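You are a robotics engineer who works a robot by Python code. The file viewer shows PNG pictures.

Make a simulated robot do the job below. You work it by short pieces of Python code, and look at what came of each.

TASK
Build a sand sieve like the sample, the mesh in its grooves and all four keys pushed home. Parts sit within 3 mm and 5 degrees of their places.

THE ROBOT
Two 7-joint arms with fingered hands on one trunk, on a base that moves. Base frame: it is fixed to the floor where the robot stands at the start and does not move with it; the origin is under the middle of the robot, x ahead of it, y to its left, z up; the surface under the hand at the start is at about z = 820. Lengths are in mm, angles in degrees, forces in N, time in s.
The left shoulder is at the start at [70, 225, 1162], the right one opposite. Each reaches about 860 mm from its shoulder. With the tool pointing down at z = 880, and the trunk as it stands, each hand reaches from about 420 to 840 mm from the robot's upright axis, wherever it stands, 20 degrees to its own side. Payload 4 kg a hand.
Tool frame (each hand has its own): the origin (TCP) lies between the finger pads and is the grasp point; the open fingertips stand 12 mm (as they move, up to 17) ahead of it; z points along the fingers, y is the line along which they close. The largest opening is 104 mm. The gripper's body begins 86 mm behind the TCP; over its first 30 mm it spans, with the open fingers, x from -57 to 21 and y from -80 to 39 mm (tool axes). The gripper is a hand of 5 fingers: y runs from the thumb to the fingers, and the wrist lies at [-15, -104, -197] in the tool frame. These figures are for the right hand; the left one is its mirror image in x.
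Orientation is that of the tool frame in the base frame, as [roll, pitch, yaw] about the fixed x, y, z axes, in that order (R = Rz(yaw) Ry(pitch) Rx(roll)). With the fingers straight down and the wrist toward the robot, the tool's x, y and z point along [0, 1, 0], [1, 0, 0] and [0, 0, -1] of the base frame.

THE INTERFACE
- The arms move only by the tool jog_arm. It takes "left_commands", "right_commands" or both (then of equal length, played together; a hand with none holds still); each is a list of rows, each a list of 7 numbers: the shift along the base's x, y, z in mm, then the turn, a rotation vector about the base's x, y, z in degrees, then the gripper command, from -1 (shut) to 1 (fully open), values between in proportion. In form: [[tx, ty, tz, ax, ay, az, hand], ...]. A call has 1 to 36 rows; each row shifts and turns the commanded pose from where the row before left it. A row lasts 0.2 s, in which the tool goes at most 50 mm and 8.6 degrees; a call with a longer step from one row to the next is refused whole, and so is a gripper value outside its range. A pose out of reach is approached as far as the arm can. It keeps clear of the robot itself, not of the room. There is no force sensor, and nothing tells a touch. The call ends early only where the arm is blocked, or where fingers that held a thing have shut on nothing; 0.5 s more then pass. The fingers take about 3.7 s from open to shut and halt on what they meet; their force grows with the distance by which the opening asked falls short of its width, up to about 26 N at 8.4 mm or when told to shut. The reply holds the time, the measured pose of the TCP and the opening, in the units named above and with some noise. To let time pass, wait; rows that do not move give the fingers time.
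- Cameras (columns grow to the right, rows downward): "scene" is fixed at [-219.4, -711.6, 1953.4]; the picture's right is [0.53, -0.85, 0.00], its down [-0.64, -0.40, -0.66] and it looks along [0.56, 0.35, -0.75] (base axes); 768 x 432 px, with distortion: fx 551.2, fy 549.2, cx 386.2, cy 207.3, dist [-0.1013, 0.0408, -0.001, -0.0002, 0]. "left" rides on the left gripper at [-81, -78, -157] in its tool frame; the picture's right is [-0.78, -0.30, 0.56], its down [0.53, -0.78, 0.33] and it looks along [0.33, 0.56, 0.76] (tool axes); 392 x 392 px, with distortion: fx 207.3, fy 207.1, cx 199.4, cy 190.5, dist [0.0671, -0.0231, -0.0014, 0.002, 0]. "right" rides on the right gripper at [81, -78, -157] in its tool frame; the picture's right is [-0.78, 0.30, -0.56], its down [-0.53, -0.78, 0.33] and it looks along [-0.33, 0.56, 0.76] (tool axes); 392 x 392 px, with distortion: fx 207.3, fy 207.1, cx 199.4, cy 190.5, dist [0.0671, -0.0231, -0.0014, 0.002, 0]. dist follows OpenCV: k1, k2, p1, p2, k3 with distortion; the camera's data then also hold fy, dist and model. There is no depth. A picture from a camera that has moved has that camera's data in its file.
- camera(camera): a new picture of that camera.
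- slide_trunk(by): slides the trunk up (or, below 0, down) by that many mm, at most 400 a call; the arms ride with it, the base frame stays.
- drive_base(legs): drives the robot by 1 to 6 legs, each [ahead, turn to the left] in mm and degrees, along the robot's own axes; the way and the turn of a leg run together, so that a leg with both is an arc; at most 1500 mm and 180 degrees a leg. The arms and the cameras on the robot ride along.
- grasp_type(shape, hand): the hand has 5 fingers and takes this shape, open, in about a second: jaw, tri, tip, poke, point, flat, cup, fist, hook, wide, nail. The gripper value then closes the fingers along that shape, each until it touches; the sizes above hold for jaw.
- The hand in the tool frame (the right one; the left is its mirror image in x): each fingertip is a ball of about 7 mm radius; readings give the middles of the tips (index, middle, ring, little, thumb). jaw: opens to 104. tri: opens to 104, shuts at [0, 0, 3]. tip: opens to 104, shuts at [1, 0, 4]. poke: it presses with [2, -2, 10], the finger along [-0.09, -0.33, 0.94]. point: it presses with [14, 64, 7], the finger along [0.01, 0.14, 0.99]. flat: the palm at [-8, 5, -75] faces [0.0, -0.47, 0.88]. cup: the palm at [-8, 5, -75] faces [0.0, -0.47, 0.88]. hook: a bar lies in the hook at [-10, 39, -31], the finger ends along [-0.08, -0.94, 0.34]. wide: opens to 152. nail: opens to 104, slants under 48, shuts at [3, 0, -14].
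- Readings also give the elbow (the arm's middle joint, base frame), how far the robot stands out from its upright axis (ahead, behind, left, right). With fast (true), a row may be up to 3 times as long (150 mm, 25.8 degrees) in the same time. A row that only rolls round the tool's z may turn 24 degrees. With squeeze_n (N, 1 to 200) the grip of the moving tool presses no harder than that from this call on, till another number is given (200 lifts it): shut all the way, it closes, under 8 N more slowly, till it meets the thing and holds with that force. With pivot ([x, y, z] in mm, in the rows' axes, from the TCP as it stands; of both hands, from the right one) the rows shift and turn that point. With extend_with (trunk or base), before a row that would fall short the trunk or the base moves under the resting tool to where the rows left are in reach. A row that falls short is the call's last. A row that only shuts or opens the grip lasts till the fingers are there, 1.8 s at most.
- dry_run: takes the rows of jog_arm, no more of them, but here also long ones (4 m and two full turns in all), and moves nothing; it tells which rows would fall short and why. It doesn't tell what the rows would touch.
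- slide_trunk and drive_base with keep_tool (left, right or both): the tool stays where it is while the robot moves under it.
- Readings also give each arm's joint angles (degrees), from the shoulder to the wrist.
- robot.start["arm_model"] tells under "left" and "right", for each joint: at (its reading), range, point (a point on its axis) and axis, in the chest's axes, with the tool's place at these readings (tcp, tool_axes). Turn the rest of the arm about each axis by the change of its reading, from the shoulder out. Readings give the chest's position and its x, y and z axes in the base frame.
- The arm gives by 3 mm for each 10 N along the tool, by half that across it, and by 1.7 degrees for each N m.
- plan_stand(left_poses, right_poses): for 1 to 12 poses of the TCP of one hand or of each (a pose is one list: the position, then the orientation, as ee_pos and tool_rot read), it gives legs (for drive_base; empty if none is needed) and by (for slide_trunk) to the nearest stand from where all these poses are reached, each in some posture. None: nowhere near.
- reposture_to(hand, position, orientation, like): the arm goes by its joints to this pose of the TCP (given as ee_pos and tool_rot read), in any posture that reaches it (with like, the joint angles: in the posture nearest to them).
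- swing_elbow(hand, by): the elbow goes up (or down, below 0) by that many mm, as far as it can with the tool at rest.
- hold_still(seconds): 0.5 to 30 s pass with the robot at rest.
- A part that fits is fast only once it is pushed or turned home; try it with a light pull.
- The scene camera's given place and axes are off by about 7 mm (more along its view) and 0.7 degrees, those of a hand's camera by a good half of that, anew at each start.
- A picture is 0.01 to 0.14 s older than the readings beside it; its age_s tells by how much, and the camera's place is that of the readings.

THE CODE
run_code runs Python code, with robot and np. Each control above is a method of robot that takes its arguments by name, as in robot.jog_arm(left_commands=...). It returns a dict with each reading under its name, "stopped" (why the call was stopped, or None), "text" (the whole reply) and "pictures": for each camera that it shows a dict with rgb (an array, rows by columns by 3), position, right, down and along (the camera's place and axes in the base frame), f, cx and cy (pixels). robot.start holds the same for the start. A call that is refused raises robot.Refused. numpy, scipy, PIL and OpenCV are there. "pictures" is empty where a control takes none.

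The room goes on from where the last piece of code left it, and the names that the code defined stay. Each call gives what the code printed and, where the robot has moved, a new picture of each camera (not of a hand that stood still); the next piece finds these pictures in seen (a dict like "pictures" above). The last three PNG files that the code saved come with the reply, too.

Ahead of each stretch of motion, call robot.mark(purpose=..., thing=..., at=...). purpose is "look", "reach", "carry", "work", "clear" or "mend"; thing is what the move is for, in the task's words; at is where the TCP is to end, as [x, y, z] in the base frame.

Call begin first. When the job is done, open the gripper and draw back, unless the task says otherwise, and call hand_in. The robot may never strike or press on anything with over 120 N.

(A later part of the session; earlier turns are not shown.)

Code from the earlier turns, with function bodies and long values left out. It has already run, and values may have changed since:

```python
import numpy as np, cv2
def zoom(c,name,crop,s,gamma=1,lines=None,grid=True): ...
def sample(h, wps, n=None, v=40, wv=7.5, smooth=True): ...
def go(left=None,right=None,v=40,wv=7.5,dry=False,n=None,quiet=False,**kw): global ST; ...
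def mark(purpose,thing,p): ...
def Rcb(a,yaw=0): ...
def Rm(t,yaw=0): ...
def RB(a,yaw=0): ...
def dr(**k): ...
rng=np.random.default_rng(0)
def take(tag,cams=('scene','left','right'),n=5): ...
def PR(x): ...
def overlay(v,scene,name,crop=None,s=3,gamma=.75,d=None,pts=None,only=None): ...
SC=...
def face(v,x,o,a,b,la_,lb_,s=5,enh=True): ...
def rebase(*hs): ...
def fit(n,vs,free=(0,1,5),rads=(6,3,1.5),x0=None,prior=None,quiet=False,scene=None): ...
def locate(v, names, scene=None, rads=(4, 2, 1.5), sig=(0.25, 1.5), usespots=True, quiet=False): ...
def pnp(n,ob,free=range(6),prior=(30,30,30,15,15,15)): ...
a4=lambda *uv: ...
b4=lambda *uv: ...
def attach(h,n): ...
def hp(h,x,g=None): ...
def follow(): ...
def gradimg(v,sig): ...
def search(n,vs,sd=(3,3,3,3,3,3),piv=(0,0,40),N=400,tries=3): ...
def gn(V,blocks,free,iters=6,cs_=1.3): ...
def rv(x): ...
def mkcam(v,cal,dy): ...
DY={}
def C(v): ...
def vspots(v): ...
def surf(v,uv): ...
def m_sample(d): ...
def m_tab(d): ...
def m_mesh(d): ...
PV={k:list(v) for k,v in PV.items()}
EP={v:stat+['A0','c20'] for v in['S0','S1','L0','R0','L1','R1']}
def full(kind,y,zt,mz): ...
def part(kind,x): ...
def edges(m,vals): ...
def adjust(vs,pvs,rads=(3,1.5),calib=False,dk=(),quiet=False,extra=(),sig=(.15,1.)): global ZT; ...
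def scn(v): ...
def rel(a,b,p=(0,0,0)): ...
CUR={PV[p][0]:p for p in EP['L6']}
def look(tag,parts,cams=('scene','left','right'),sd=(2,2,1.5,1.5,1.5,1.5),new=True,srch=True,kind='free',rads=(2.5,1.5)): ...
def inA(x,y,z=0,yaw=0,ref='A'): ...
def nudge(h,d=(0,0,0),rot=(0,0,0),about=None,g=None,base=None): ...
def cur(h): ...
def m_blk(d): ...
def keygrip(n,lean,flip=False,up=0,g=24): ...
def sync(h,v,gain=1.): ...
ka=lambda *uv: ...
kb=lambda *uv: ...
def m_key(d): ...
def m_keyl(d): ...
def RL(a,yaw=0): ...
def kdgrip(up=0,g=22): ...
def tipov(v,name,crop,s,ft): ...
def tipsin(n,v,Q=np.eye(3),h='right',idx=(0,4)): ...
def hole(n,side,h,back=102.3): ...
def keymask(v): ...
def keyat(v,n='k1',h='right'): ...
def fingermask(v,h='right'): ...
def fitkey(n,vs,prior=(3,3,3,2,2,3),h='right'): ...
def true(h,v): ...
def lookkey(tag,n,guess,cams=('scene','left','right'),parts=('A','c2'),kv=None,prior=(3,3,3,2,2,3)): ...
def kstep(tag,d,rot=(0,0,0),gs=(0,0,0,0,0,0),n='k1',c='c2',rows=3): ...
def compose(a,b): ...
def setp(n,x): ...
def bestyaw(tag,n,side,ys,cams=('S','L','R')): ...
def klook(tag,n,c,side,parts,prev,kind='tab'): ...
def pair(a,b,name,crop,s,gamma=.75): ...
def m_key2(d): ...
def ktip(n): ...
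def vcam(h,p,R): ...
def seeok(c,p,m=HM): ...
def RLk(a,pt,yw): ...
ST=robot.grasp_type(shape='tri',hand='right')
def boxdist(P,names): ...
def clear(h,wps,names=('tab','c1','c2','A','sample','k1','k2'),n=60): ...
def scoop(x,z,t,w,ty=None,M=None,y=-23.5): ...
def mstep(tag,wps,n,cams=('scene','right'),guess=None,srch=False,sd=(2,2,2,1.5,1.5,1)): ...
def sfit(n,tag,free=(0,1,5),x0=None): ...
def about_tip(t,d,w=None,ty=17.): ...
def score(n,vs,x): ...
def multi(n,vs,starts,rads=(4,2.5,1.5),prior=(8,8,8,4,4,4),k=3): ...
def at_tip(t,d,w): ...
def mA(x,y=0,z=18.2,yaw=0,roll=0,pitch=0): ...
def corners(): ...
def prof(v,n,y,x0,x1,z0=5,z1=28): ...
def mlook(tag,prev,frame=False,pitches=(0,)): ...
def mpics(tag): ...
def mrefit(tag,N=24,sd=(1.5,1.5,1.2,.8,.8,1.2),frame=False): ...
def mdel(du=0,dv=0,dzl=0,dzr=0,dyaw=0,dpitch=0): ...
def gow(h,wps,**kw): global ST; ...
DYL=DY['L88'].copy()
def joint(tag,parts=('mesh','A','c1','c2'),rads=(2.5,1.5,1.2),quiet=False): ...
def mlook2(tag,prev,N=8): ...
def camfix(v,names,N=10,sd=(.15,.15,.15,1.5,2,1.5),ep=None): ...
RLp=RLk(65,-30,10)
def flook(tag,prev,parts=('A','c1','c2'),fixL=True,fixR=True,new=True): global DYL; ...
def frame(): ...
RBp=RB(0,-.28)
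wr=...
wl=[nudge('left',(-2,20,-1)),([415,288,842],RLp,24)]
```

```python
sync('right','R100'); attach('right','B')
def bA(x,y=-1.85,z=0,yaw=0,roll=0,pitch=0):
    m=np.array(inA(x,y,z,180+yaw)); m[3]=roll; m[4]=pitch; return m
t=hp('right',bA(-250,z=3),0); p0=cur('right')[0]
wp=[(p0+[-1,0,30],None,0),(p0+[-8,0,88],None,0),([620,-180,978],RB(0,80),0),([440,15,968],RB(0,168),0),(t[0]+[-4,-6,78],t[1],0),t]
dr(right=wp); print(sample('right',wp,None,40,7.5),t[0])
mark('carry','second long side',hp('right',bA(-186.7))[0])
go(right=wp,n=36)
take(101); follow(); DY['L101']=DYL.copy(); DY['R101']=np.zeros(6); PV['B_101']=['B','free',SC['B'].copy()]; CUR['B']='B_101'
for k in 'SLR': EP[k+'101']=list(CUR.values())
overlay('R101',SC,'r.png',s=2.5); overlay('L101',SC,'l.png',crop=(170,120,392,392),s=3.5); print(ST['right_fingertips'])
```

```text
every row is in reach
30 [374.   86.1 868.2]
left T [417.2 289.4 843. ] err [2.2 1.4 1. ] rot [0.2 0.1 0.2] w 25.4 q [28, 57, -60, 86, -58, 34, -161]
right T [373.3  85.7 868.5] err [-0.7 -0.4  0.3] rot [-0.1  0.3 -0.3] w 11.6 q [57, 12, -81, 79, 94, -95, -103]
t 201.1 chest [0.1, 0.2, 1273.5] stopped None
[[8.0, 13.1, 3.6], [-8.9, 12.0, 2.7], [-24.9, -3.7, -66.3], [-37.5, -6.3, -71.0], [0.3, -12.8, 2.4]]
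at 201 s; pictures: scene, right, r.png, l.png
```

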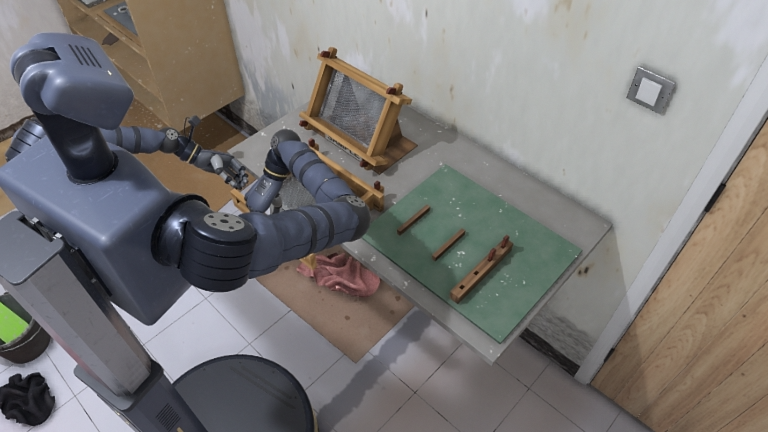

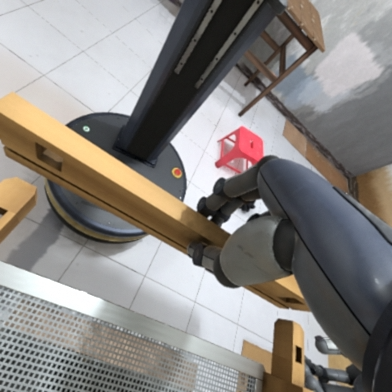

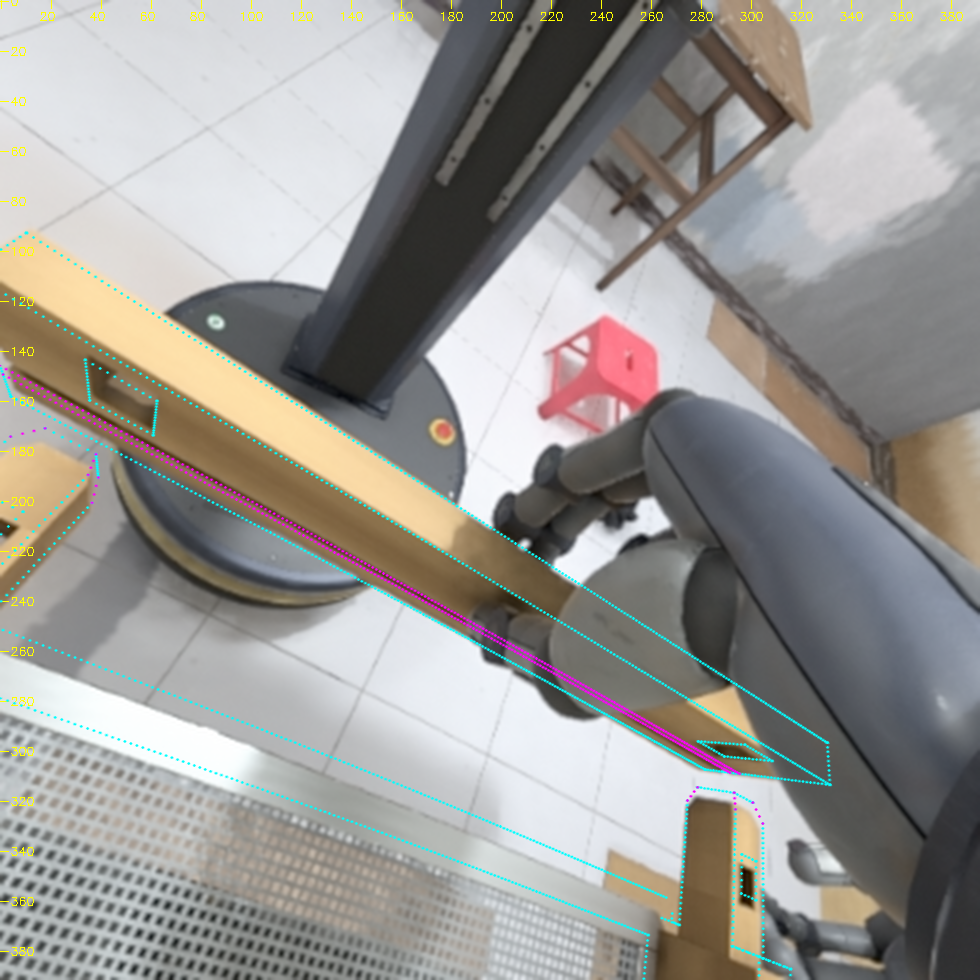

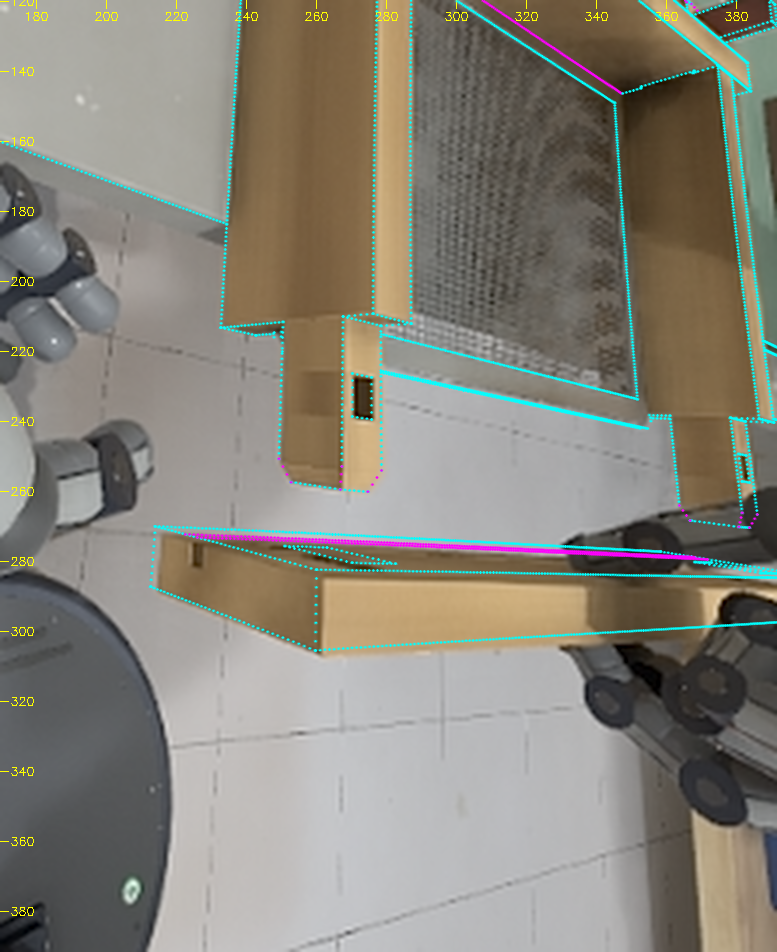

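```python
DY['R101']=np.array([0,0,0,-3.5,0,0.]); camfix('R101',['c1','c2','mesh','tab'],N=10)
def brel():
    out=[]
    for c,s,ys in (('c1',1,-128),('c2',-1,128)):
        a=rel(c,'B',(-8.06,ys,39.3))[0]; out.append('%s: to shoulder %.1f left %.1f up %.1f'%(c,s*a[0]-85,-s*a[1],a[2]-39.3))
    a,b=rel('A','B'); print(' | '.join(out),'roll/pitch',SC['B'][3:5].round(2),'yaw',round(b[2]%360-180,2))
def bmulti(tag,N=12,sd=(1.5,1.5,1.5,.6,1.2,.8),cams='LR'):
    x0=SC['B'].copy(); g=np.array([0,0,38.]); st=[x0]
    for i in range(N):
        y=rng.normal(0,sd); x=x0+np.r_[0,0,0,y[3:]]; x[:3]=x0[:3]+PR(x0)@g+y[:3]-PR(x)@g; st.append(x)
    multi('B',[k+str(tag) for k in cams],st,rads=(4,2.5,1.5),k=2)
SC['B'][0]-=2; bmulti(101); joint(101,('B',)); brel()
overlay('R101',SC,'r.png',s=2.5); overlay('L101',SC,'l.png',crop=(190,180,392,340),s=5)
```

```text
[(124, [0.41, 0.27, 0.0, -4.26, -1.4, 1.03]), (123, [0.38, 0.28, -0.07, -4.18, -1.3, 1.12])] 28
144.5 [372.47, 80.63, 827.59, 1.06, -0.23, -179.07]
131.2 [372.16, 84.95, 826.86, -0.16, -0.02, -179.52]
L101 [0.14, 0.04, -0.05, -0.77, -3.62, 1.64]; R101 [0.14, 0.03, -0.3, -4.0, -0.88, 1.3]; 
B_101 [372.18, 83.72, 828.23, 0.71, -0.25, -179.31] sd [0.14, 0.28, 0.44, 0.15, 0.12, 0.05] [('S101', 24, 0.26), ('L101', 124, 0.21), ('R101', 103, 0.17)]
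c1: to shoulder 65.3 left -2.6 up 2.5 | c2: to shoulder 69.0 left -2.7 up 5.7 roll/pitch [ 0.7 -0.2] yaw -0.72
at 201 s; pictures: r.png, l.png
```

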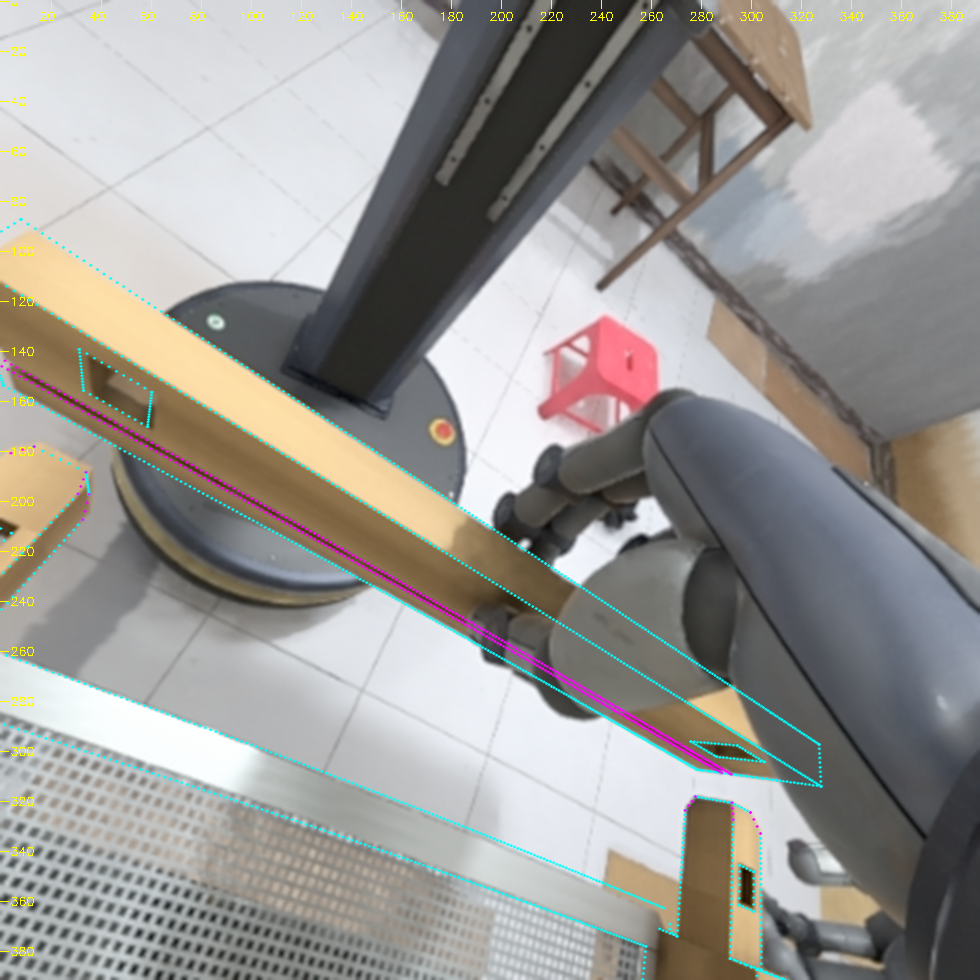

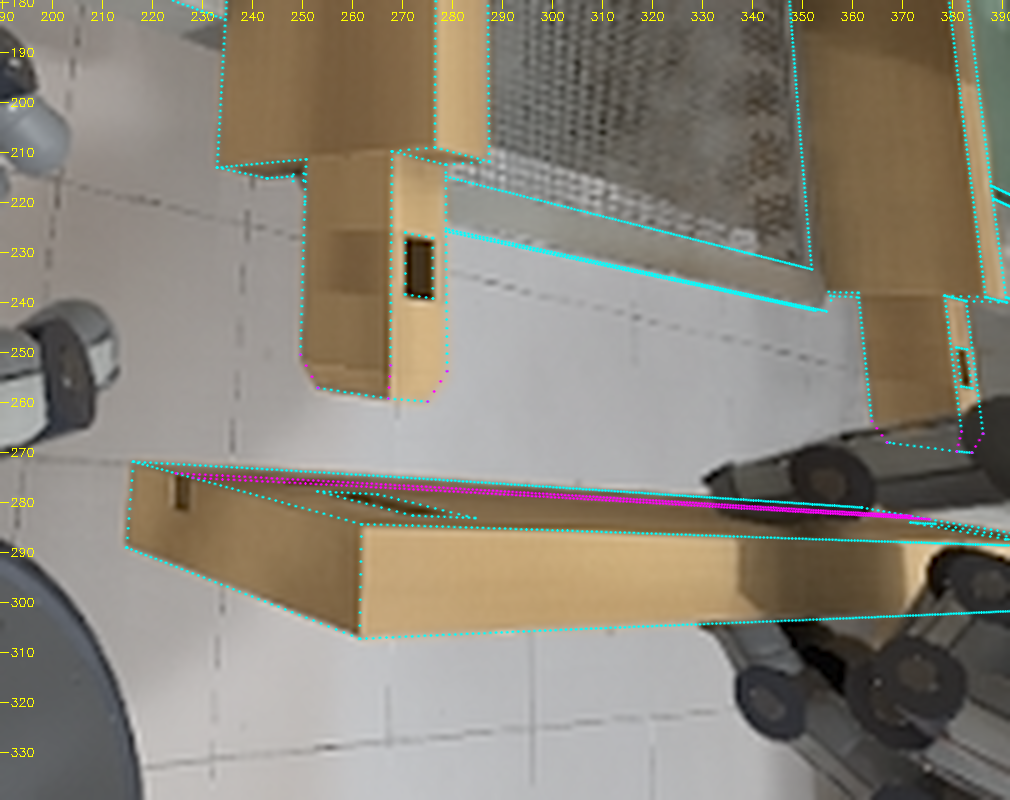

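```python
def bjoint(tag,N=10,sd=(1,2,1.5,.6,.8,.5),parts=('B',),show=True):
    x0=SC['B'].copy(); d0=DY['R%d'%tag].copy(); g=np.array([0,0,38.]); res=[]; S0={n:SC[n].copy() for n in parts}
    for i in range(N):
        y=rng.normal(0,sd) if i else np.zeros(6); x=x0+np.r_[0,0,0,y[3:]]; x[:3]=x0[:3]+PR(x0)@g+y[:3]-PR(x)@g
        for n in parts: SC[n]=S0[n].copy()
        SC['B']=x; DY['R%d'%tag]=d0+(rng.normal(0,(.1,.1,.1,.7,.7,.7)) if i else 0); DY['L%d'%tag]=DYL.copy()
        joint(tag,parts,rads=(3.5,2,1.3),quiet=True)
        s=sum(score(n,['L%d'%tag,'R%d'%tag],SC[n]) for n in ('B','c1','c2','mesh')); res.append((s,{n:SC[n].copy() for n in parts},DY['R%d'%tag].copy(),DY['L%d'%tag].copy()))
    res.sort(key=lambda r:-r[0]); print([round(r[0]) for r in res])
    for n in parts: SC[n]=res[0][1][n]
    DY['R%d'%tag]=res[0][2]; DY['L%d'%tag]=res[0][3]; joint(tag,parts,rads=(1.5,1.2)); brel()
SC['B']=np.array([372.3,85,827,0,0,-179.3]); bjoint(101)
overlay('R101',SC,'r.png',crop=(0,80,330,392),s=3.3)
```

```text
[573, 571, 551, 550, 550, 550, 550, 550, 545, 544]
L101 [0.14, 0.03, -0.03, -0.62, -3.74, 1.54]; R101 [-0.1, -0.03, 0.06, -2.82, -0.96, 1.63]; 
B_101 [372.46, 84.39, 826.44, 0.05, -0.02, -179.32] sd [0.11, 0.16, 0.33, 0.09, 0.12, 0.04] [('S101', 25, 0.32), ('L101', 127, 0.21), ('R101', 114, 0.15)]
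c1: to shoulder 65.1 left -2.4 up 2.2 | c2: to shoulder 68.8 left -2.5 up 2.4 roll/pitch [ 0.1 -0. ] yaw -0.72
at 201 s; pictures: r.png
```

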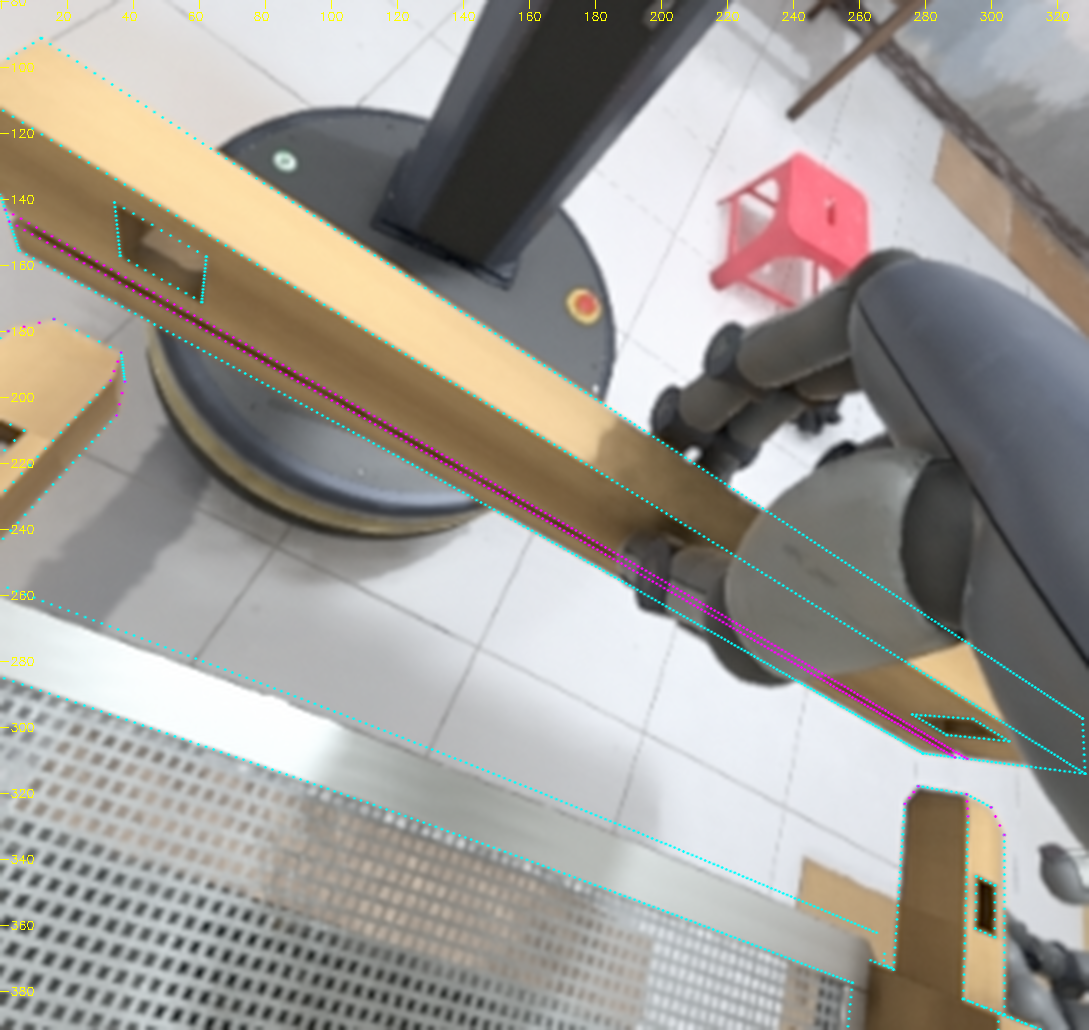

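```python
def blook(tag,prev,N=6,parts=('B',)):
    take(tag); follow(); DY['L%d'%tag]=DYL.copy(); DY['R%d'%tag]=DY['R%d'%prev].copy(); bjoint(tag,N,sd=(.8,1.2,1,.4,.6,.4),parts=parts)
    print(np.array(ST['right_fingertips'])[[0,1,4]].tolist(),true('right','R%d'%tag)[0].round(2),cur('right')[0].round(2))
go(right=[hp('right',bA(-236,-1.85,-.2),0)],n=3,quiet=True)
blook(102,101); overlay('R102',SC,'r.png',crop=(0,80,330,392),s=3.3); overlay('L102',SC,'l.png',crop=(190,180,392,340),s=5)
```

```text
[583, 514, 505, 505, 443, 438]
L102 [0.11, 0.03, -0.05, -0.71, -3.64, 1.59]; R102 [0.05, -0.14, 0.24, -0.97, -1.88, 1.4]; 
B_102 [388.7, 86.49, 826.63, -0.38, 0.32, -178.49] sd [0.11, 0.16, 0.29, 0.08, 0.12, 0.04] [('S102', 23, 0.29), ('L102', 96, 0.13), ('R102', 94, 0.12)]
c1: to shoulder 50.9 left -1.0 up 3.4 | c2: to shoulder 50.9 left -1.1 up 1.7 roll/pitch [-0.4  0.3] yaw 0.1
[[8.0, 13.1, 3.6], [-8.9, 12.0, 2.7], [0.3, -12.8, 2.4]] [386.4  85.1 867.8] [391.7  89.  865.7]
at 202 s; pictures: scene, right, r.png, l.png
```

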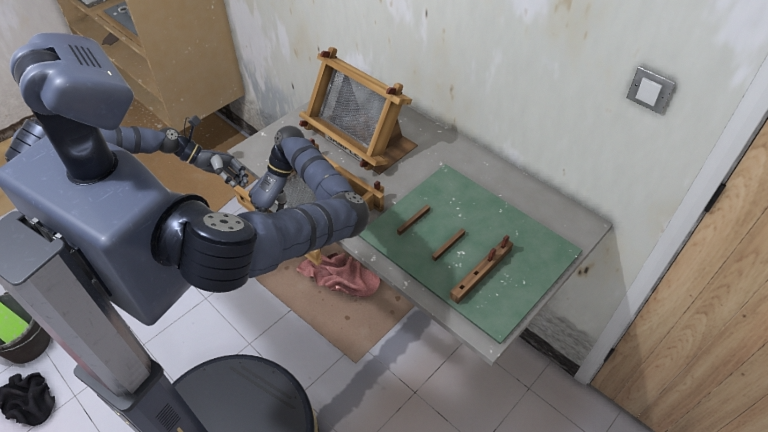

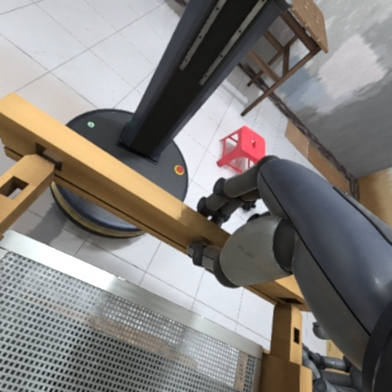

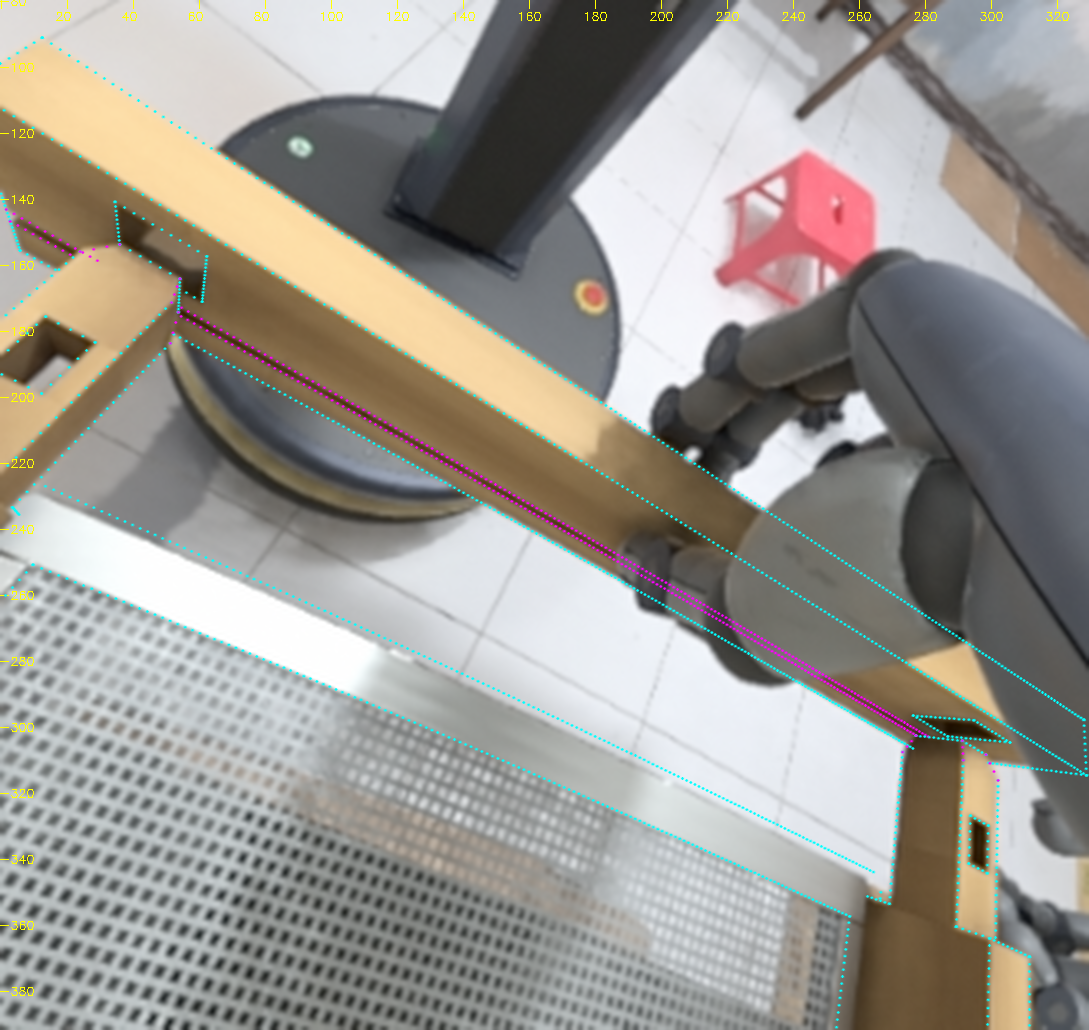

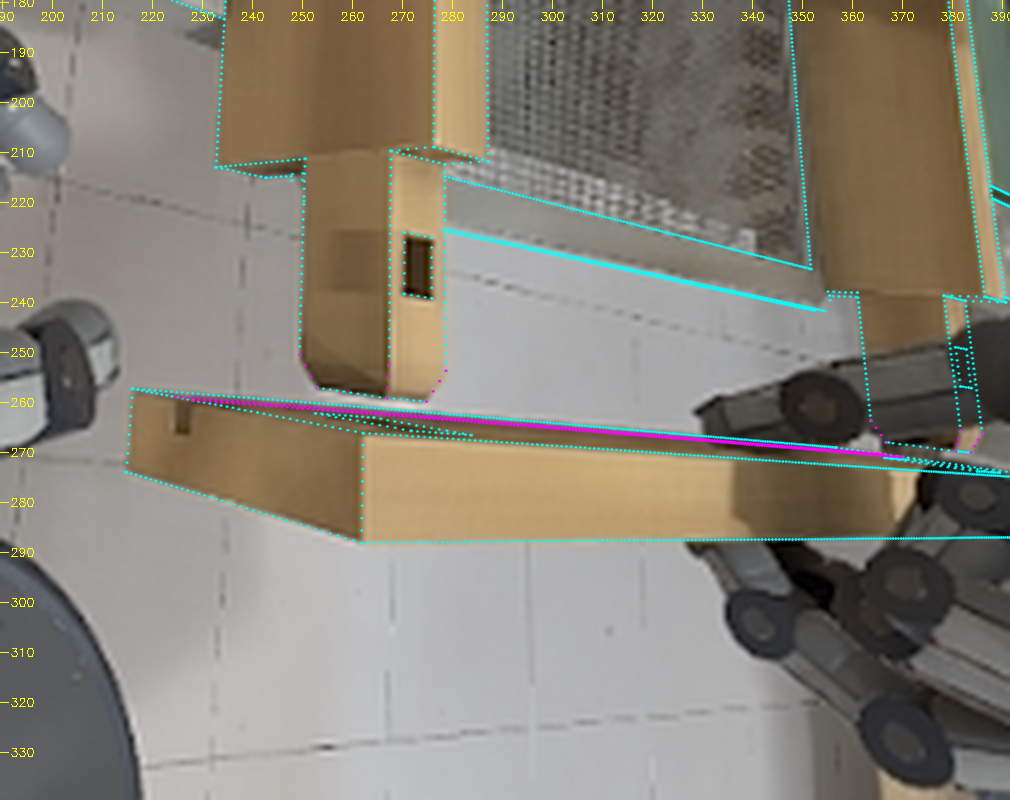

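```python
mark('work','push the long side onto the tenons and the mesh',hp('right',bA(-186.7))[0])
go(right=[hp('right',bA(-233.3,-1.85,-.1),0)],n=2,quiet=True)
blook(103,102); overlay('R103',SC,'r.png',crop=(0,80,330,392),s=3.3); overlay('L103',SC,'l.png',crop=(190,180,392,340),s=5)
```

```text
[560, 560, 559, 559, 478, 477]
L103 [0.13, 0.05, -0.02, -1.44, -4.28, 1.77]; R103 [-0.06, -0.05, 0.05, -2.76, -1.47, 0.5]; 
B_103 [392.26, 88.78, 824.03, -0.35, 0.2, -178.1] sd [0.12, 0.16, 0.28, 0.07, 0.13, 0.04] [('S103', 28, 0.22), ('L103', 95, 0.19), ('R103', 82, 0.16)]
c1: to shoulder 48.1 left 1.3 up 0.7 | c2: to shoulder 46.3 left 1.1 up -0.8 roll/pitch [-0.3  0.2] yaw 0.5
[[8.0, 13.1, 3.6], [-9.9, 11.5, 2.9], [-0.9, -12.6, 3.0]] [389.8  86.6 865. ] [396.   90.3 863. ]
at 203 s; pictures: scene, right, r.png, l.png
```

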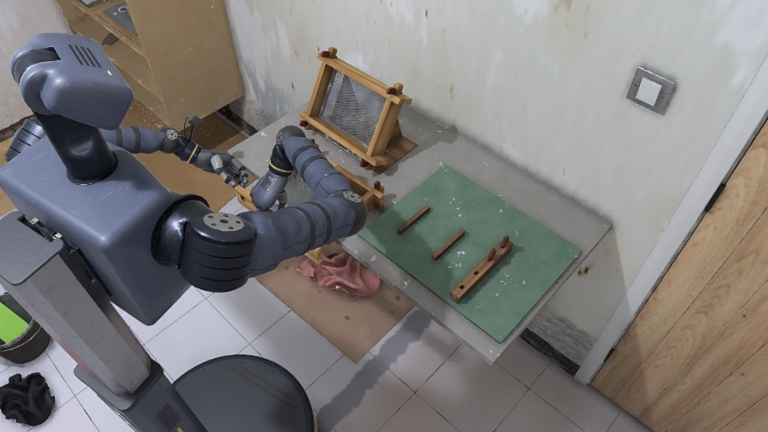

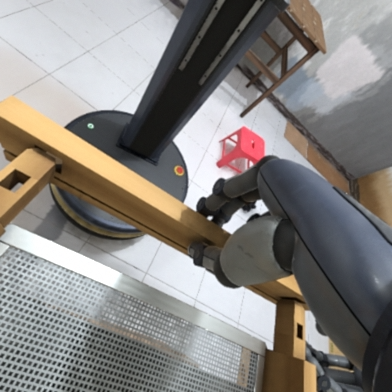

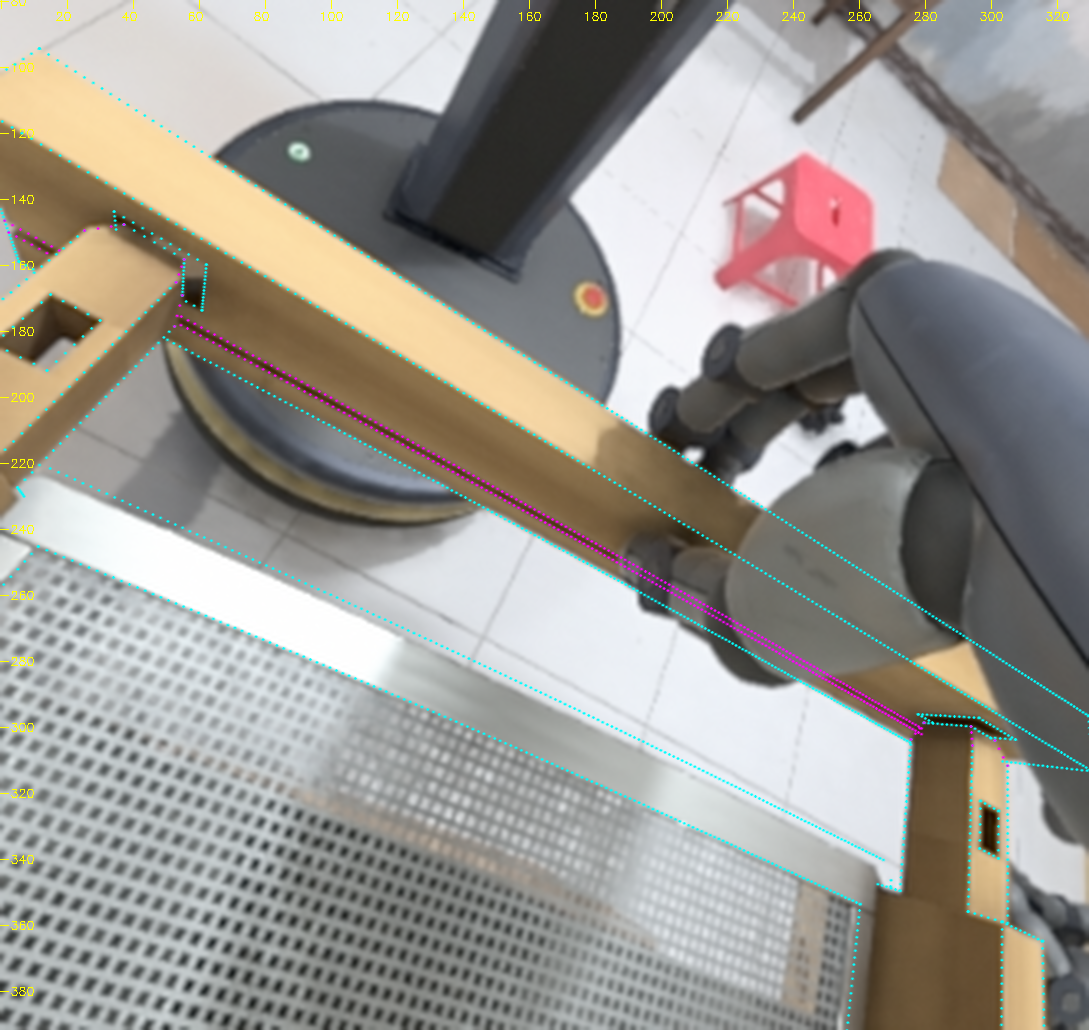

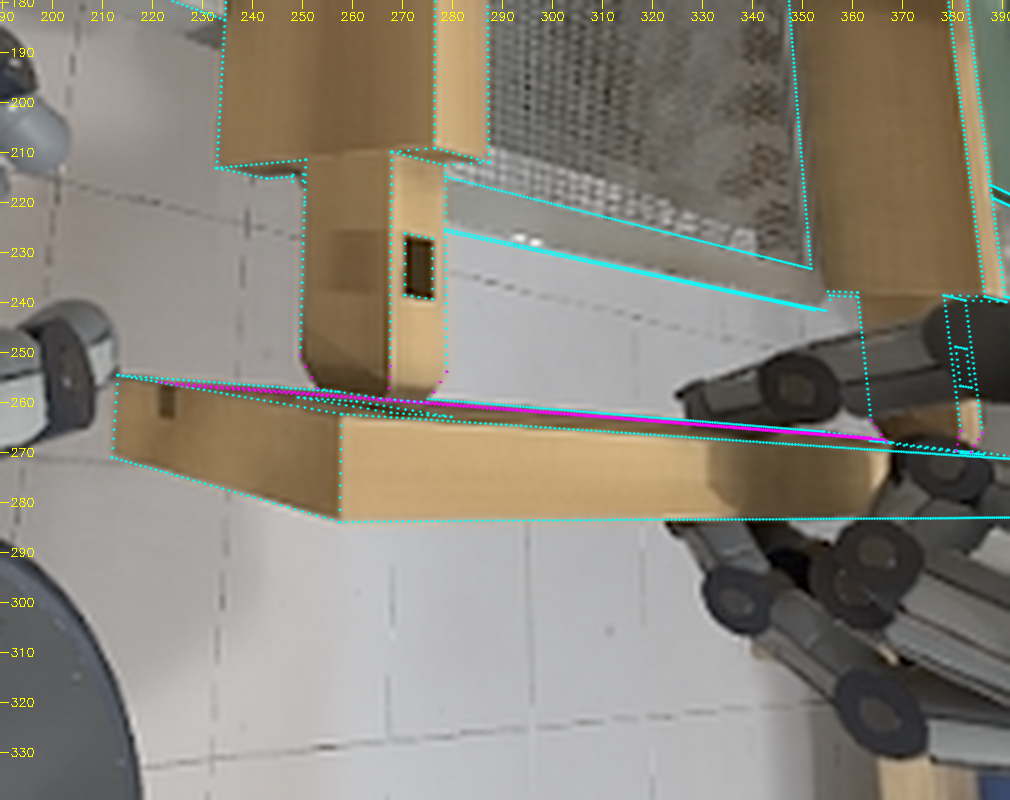

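```python
go(right=[hp('right',bA(-230,-1.5,0,yaw=.1,roll=-.1),0),hp('right',bA(-219,-1.5,0,yaw=.1,roll=-.1),0)],v=4,quiet=True)
blook(104,103,parts=('B','A','c1','c2'),N=4); frame(); overlay('R104',SC,'r.png',crop=(0,80,330,392),s=3.3); overlay('L104',SC,'l.png',crop=(190,180,392,340),s=5)
```

```text
[493, 492, 491, 487]
L104 [0.11, -0.0, -0.08, -1.4, -3.98, 1.52]; R104 [0.03, 0.2, -0.24, -1.91, -0.92, 0.57]; 
B_104 [407.95, 89.79, 825.01, -0.11, 0.03, -178.58] sd [0.17, 0.24, 0.32, 0.09, 0.15, 0.05] [('S104', 28, 0.24), ('L104', 81, 0.24), ('R104', 67, 0.14)]
A_104 [625.89, 94.92, 824.11, 0.0, 0.0, 1.29] sd [0.13, 0.17, 0.06] [('S104', 39, 0.17), ('L104', 130, 0.12)]
c1_104 [529.04, 220.33, 824.11, 0.0, 0.0, 181.67] sd [0.15, 0.13, 0.07] [('L104', 177, 0.12), ('R104', 58, 0.19)]
c2_104 [534.64, -35.95, 824.11, 0.0, 0.0, 1.44] sd [0.14, 0.16, 0.09] [('S104', 13, 0.1), ('L104', 70, 0.16), ('R104', 83, 0.22)]
c1: to shoulder 31.2 left 0.9 up 1.1 | c2: to shoulder 30.5 left 0.8 up 0.7 roll/pitch [-0.1  0. ] yaw 0.13
[[8.0, 13.1, 3.6], [-9.9, 11.5, 2.9], [-0.9, -12.6, 3.0]] [405.3  87.4 865.1] [411.1  89.8 863.1]
yaws 0.38 0.15 tips [-225.   126.7   39. ] [-225.2 -129.1   39. ] mesh (array([-94.1,  -0.2,  18.2]), array([0. , 0. , 0.2]))
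at 205 s; pictures: scene, right, r.png, l.png
```

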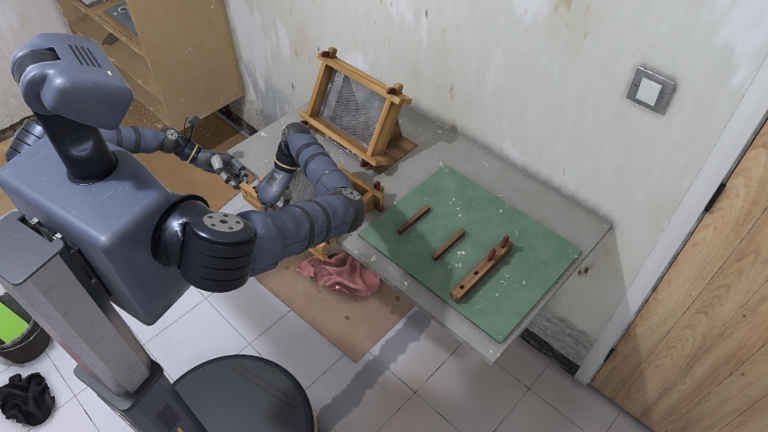

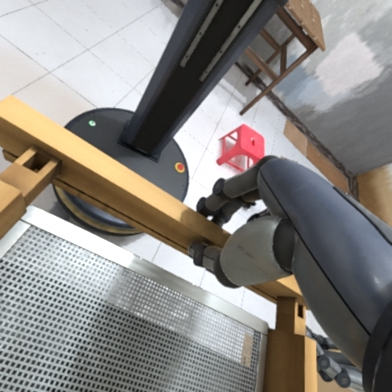

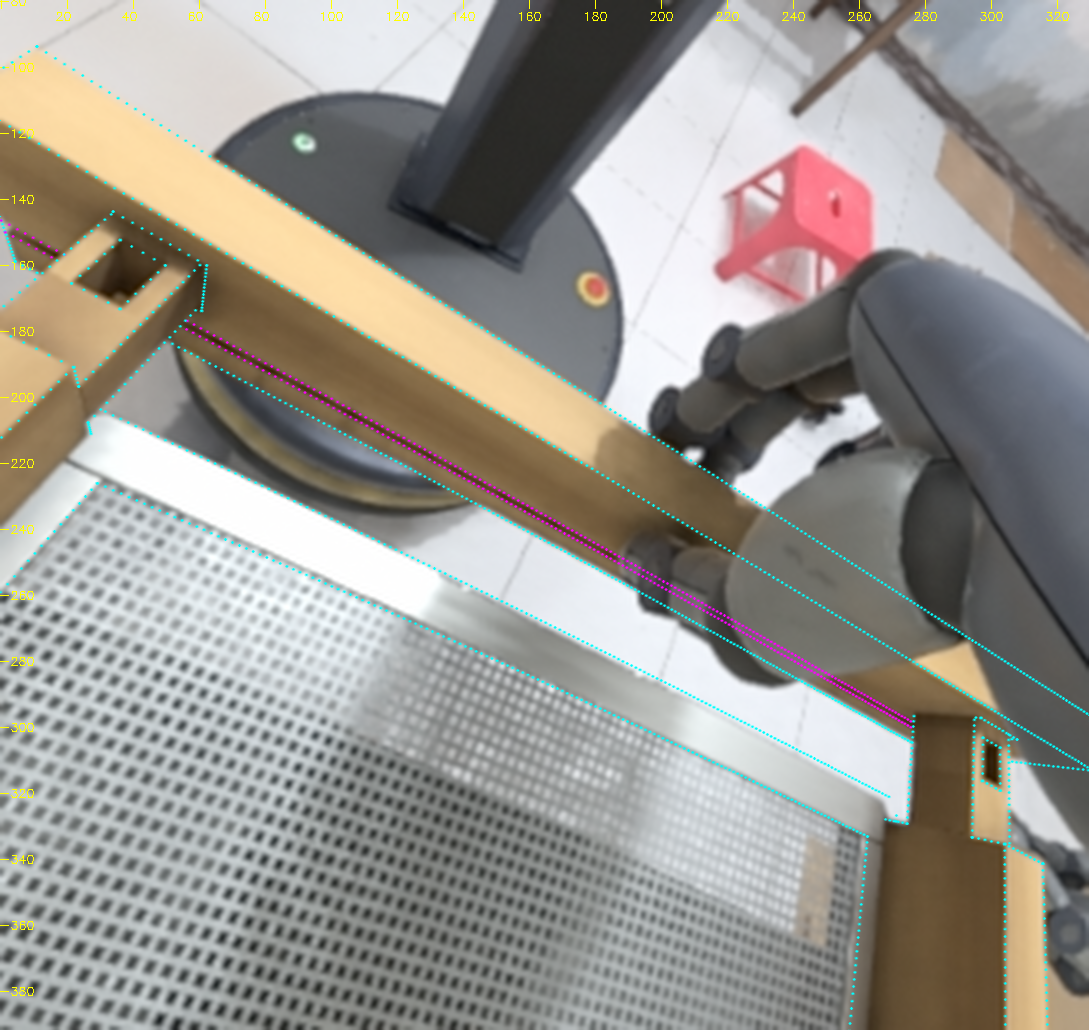

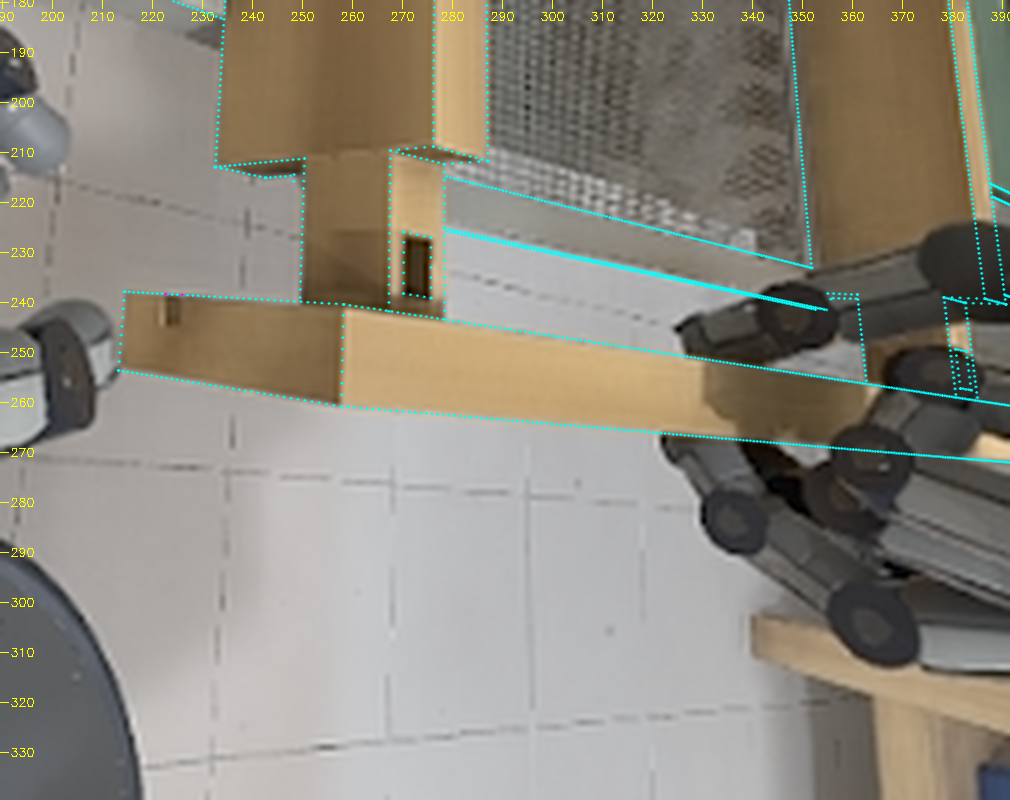

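```python
go(right=[hp('right',bA(-194.8,-1.0,-.6,yaw=.1,roll=-.1),0)],v=6,quiet=True)
blook(105,104,parts=('B','A','c1','c2'),N=4); frame(); overlay('R105',SC,'r.png',crop=(0,80,330,392),s=3.3); zoom(C('L105'),'l.png',(200,190,300,270),10,.7)
```

```text
[419, 417, 413, 386]
L105 [0.18, 0.04, -0.09, -0.68, -3.89, 0.92]; R105 [-0.09, 0.32, -0.04, -3.4, -1.8, 0.72]; 
B_105 [429.44, 89.35, 824.59, -0.07, 0.36, -178.24] sd [0.18, 0.26, 0.29, 0.08, 0.18, 0.05] [('S105', 29, 0.29), ('L105', 85, 0.17), ('R105', 56, 0.12)]
A_105 [625.83, 94.97, 824.11, 0.0, 0.0, 1.26] sd [0.14, 0.17, 0.06] [('S105', 33, 0.19), ('L105', 129, 0.14)]
c1_105 [528.94, 220.05, 824.11, 0.0, 0.0, 181.86] sd [0.16, 0.12, 0.07] [('S105', 7, 0.36), ('L105', 164, 0.14), ('R105', 34, 0.23)]
c2_105 [534.66, -35.99, 824.11, 0.0, 0.0, 1.53] sd [0.17, 0.14, 0.09] [('S105', 17, 0.18), ('L105', 57, 0.18), ('R105', 45, 0.19)]
c1: to shoulder 10.7 left 0.5 up 0.7 | c2: to shoulder 8.5 left 0.1 up 0.4 roll/pitch [-0.1  0.4] yaw 0.5
[[8.0, 13.1, 3.6], [-9.9, 11.5, 2.9], [-0.4, -13.5, 1.7]] [426.4  86.8 864.3] [434.3  89.5 861.6]
yaws 0.6 0.26 tips [-225.1  125.8   39. ] [-225.  -129.5   39. ] mesh (array([-94. ,  -0.2,  18.2]), array([0. , 0. , 0.3]))
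at 206 s; pictures: scene, right, r.png, l.png
```

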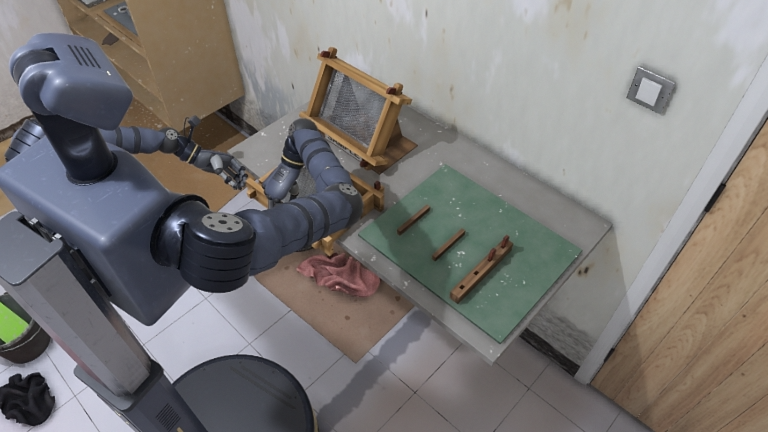

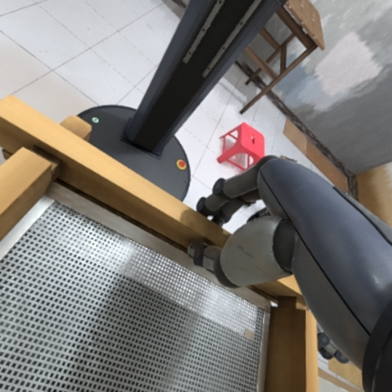

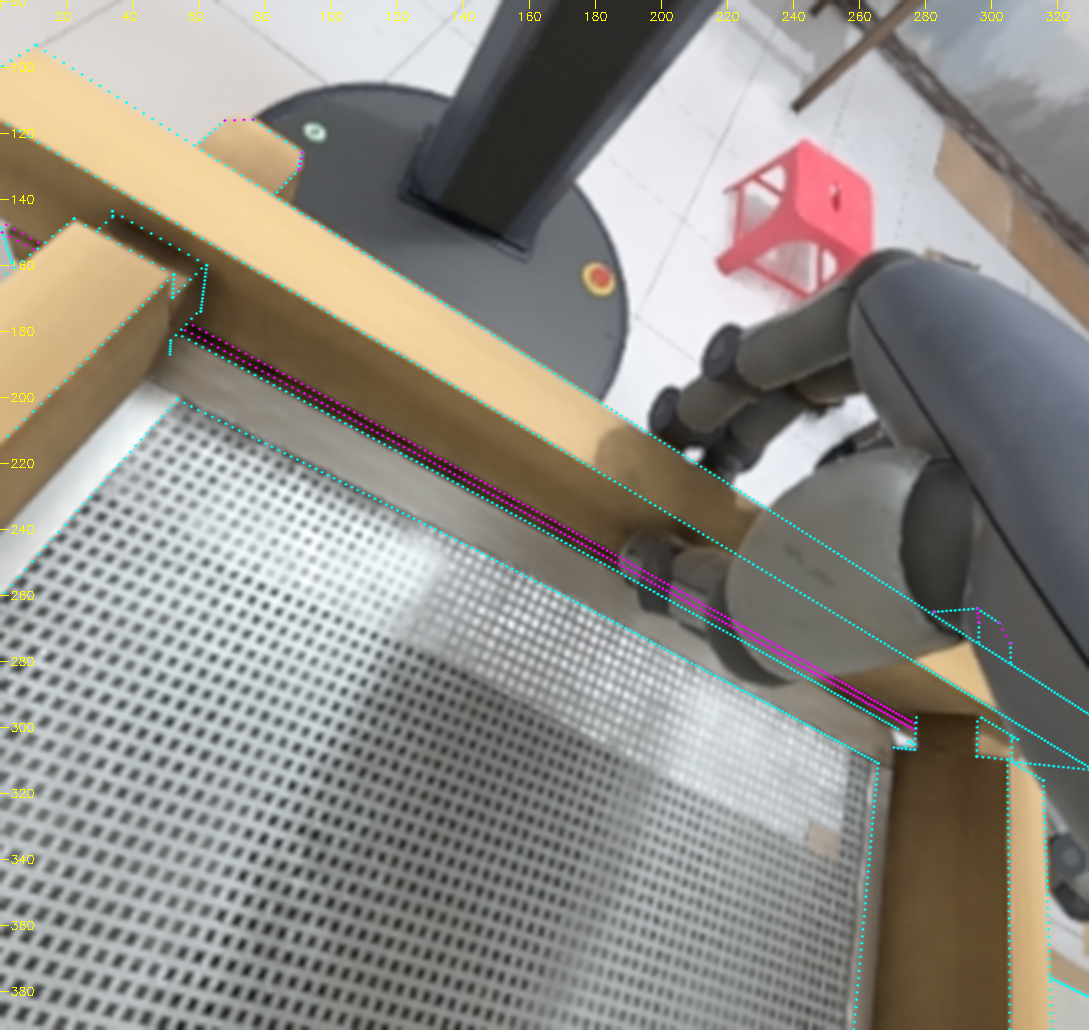

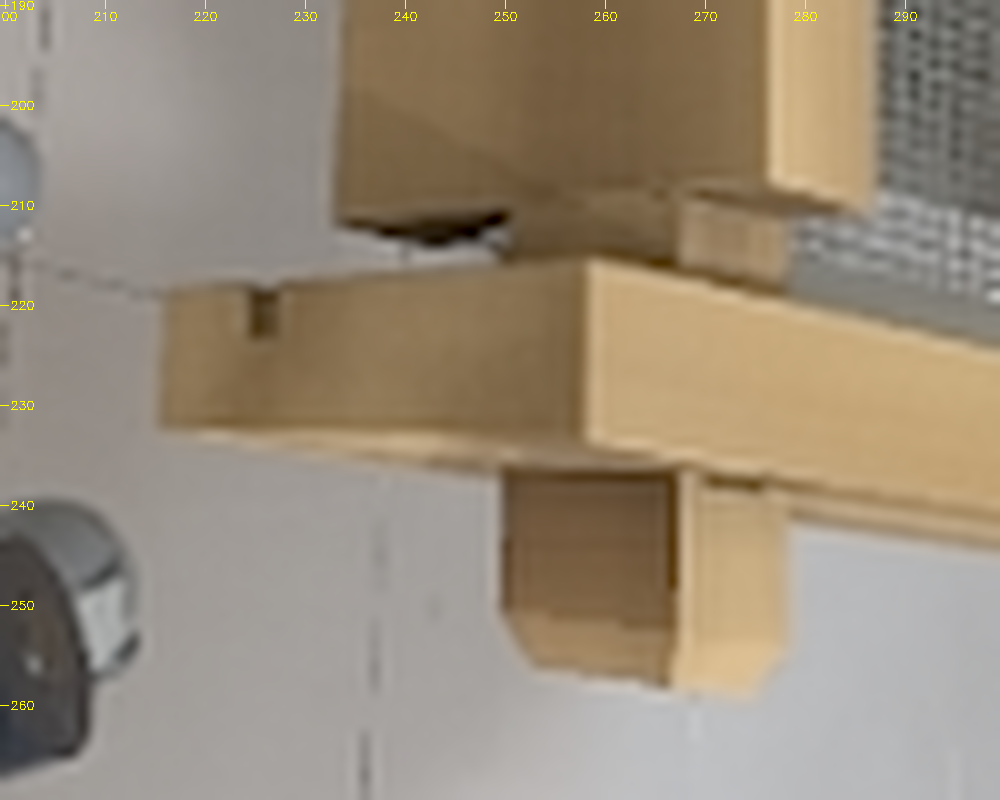

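```python
gow('right',[nudge('right',(1.5,0,-1.2),rot=(0,0,-.3),g=0),nudge('right',(4.5,.1,-1.2),rot=(0,0,-.3),g=0),nudge('right',(8,.2,-1.2),rot=(0,0,-.3),g=0)])
blook(106,105,parts=('B','A','c1','c2'),N=4); frame(); overlay('R106',SC,'r.png',crop=(0,80,330,392),s=3.3); pair('L105','L106','l.png',(200,190,300,265),8,.7)
```

```text
[392, 345, 330, 281]
L106 [0.16, 0.05, -0.06, -0.57, -3.97, 0.88]; R106 [-0.02, 0.09, -0.02, -2.17, -0.63, -0.41]; 
B_106 [436.34, 88.23, 824.41, 0.19, 0.24, -177.02] sd [0.18, 0.42, 0.27, 0.11, 0.18, 0.05] [('S106', 38, 0.33), ('L106', 89, 0.15), ('R106', 42, 0.16)]
A_106 [626.07, 94.97, 824.11, 0.0, 0.0, 1.32] sd [0.14, 0.16, 0.06] [('S106', 32, 0.16), ('L106', 128, 0.13)]
c1_106 [529.12, 219.92, 824.11, 0.0, 0.0, 181.94] sd [0.16, 0.12, 0.07] [('S106', 8, 0.29), ('L106', 161, 0.14), ('R106', 34, 0.29)]
c2_106 [535.22, -36.04, 824.11, 0.0, 0.0, 1.53] sd [0.23, 0.14, 0.09] [('S106', 26, 0.21), ('L106', 52, 0.18), ('R106', 44, 0.18)]
c1: to shoulder 6.6 left -0.2 up -0.1 | c2: to shoulder -0.6 left -0.8 up 0.7 roll/pitch [0.2 0.2] yaw 1.66
[[9.7, 11.9, 4.2], [-6.6, 11.6, 3.0], [-0.4, -13.1, 3.1]] [433.2  88.  863.9] [442.3  89.7 860.4]
yaws 0.62 0.21 tips [-225.   125.7   39. ] [-224.8 -129.4   39. ] mesh (array([-94.3,  -0.2,  18.2]), array([0. , 0. , 0.2]))
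at 207 s; pictures: scene, right, r.png, l.png
```

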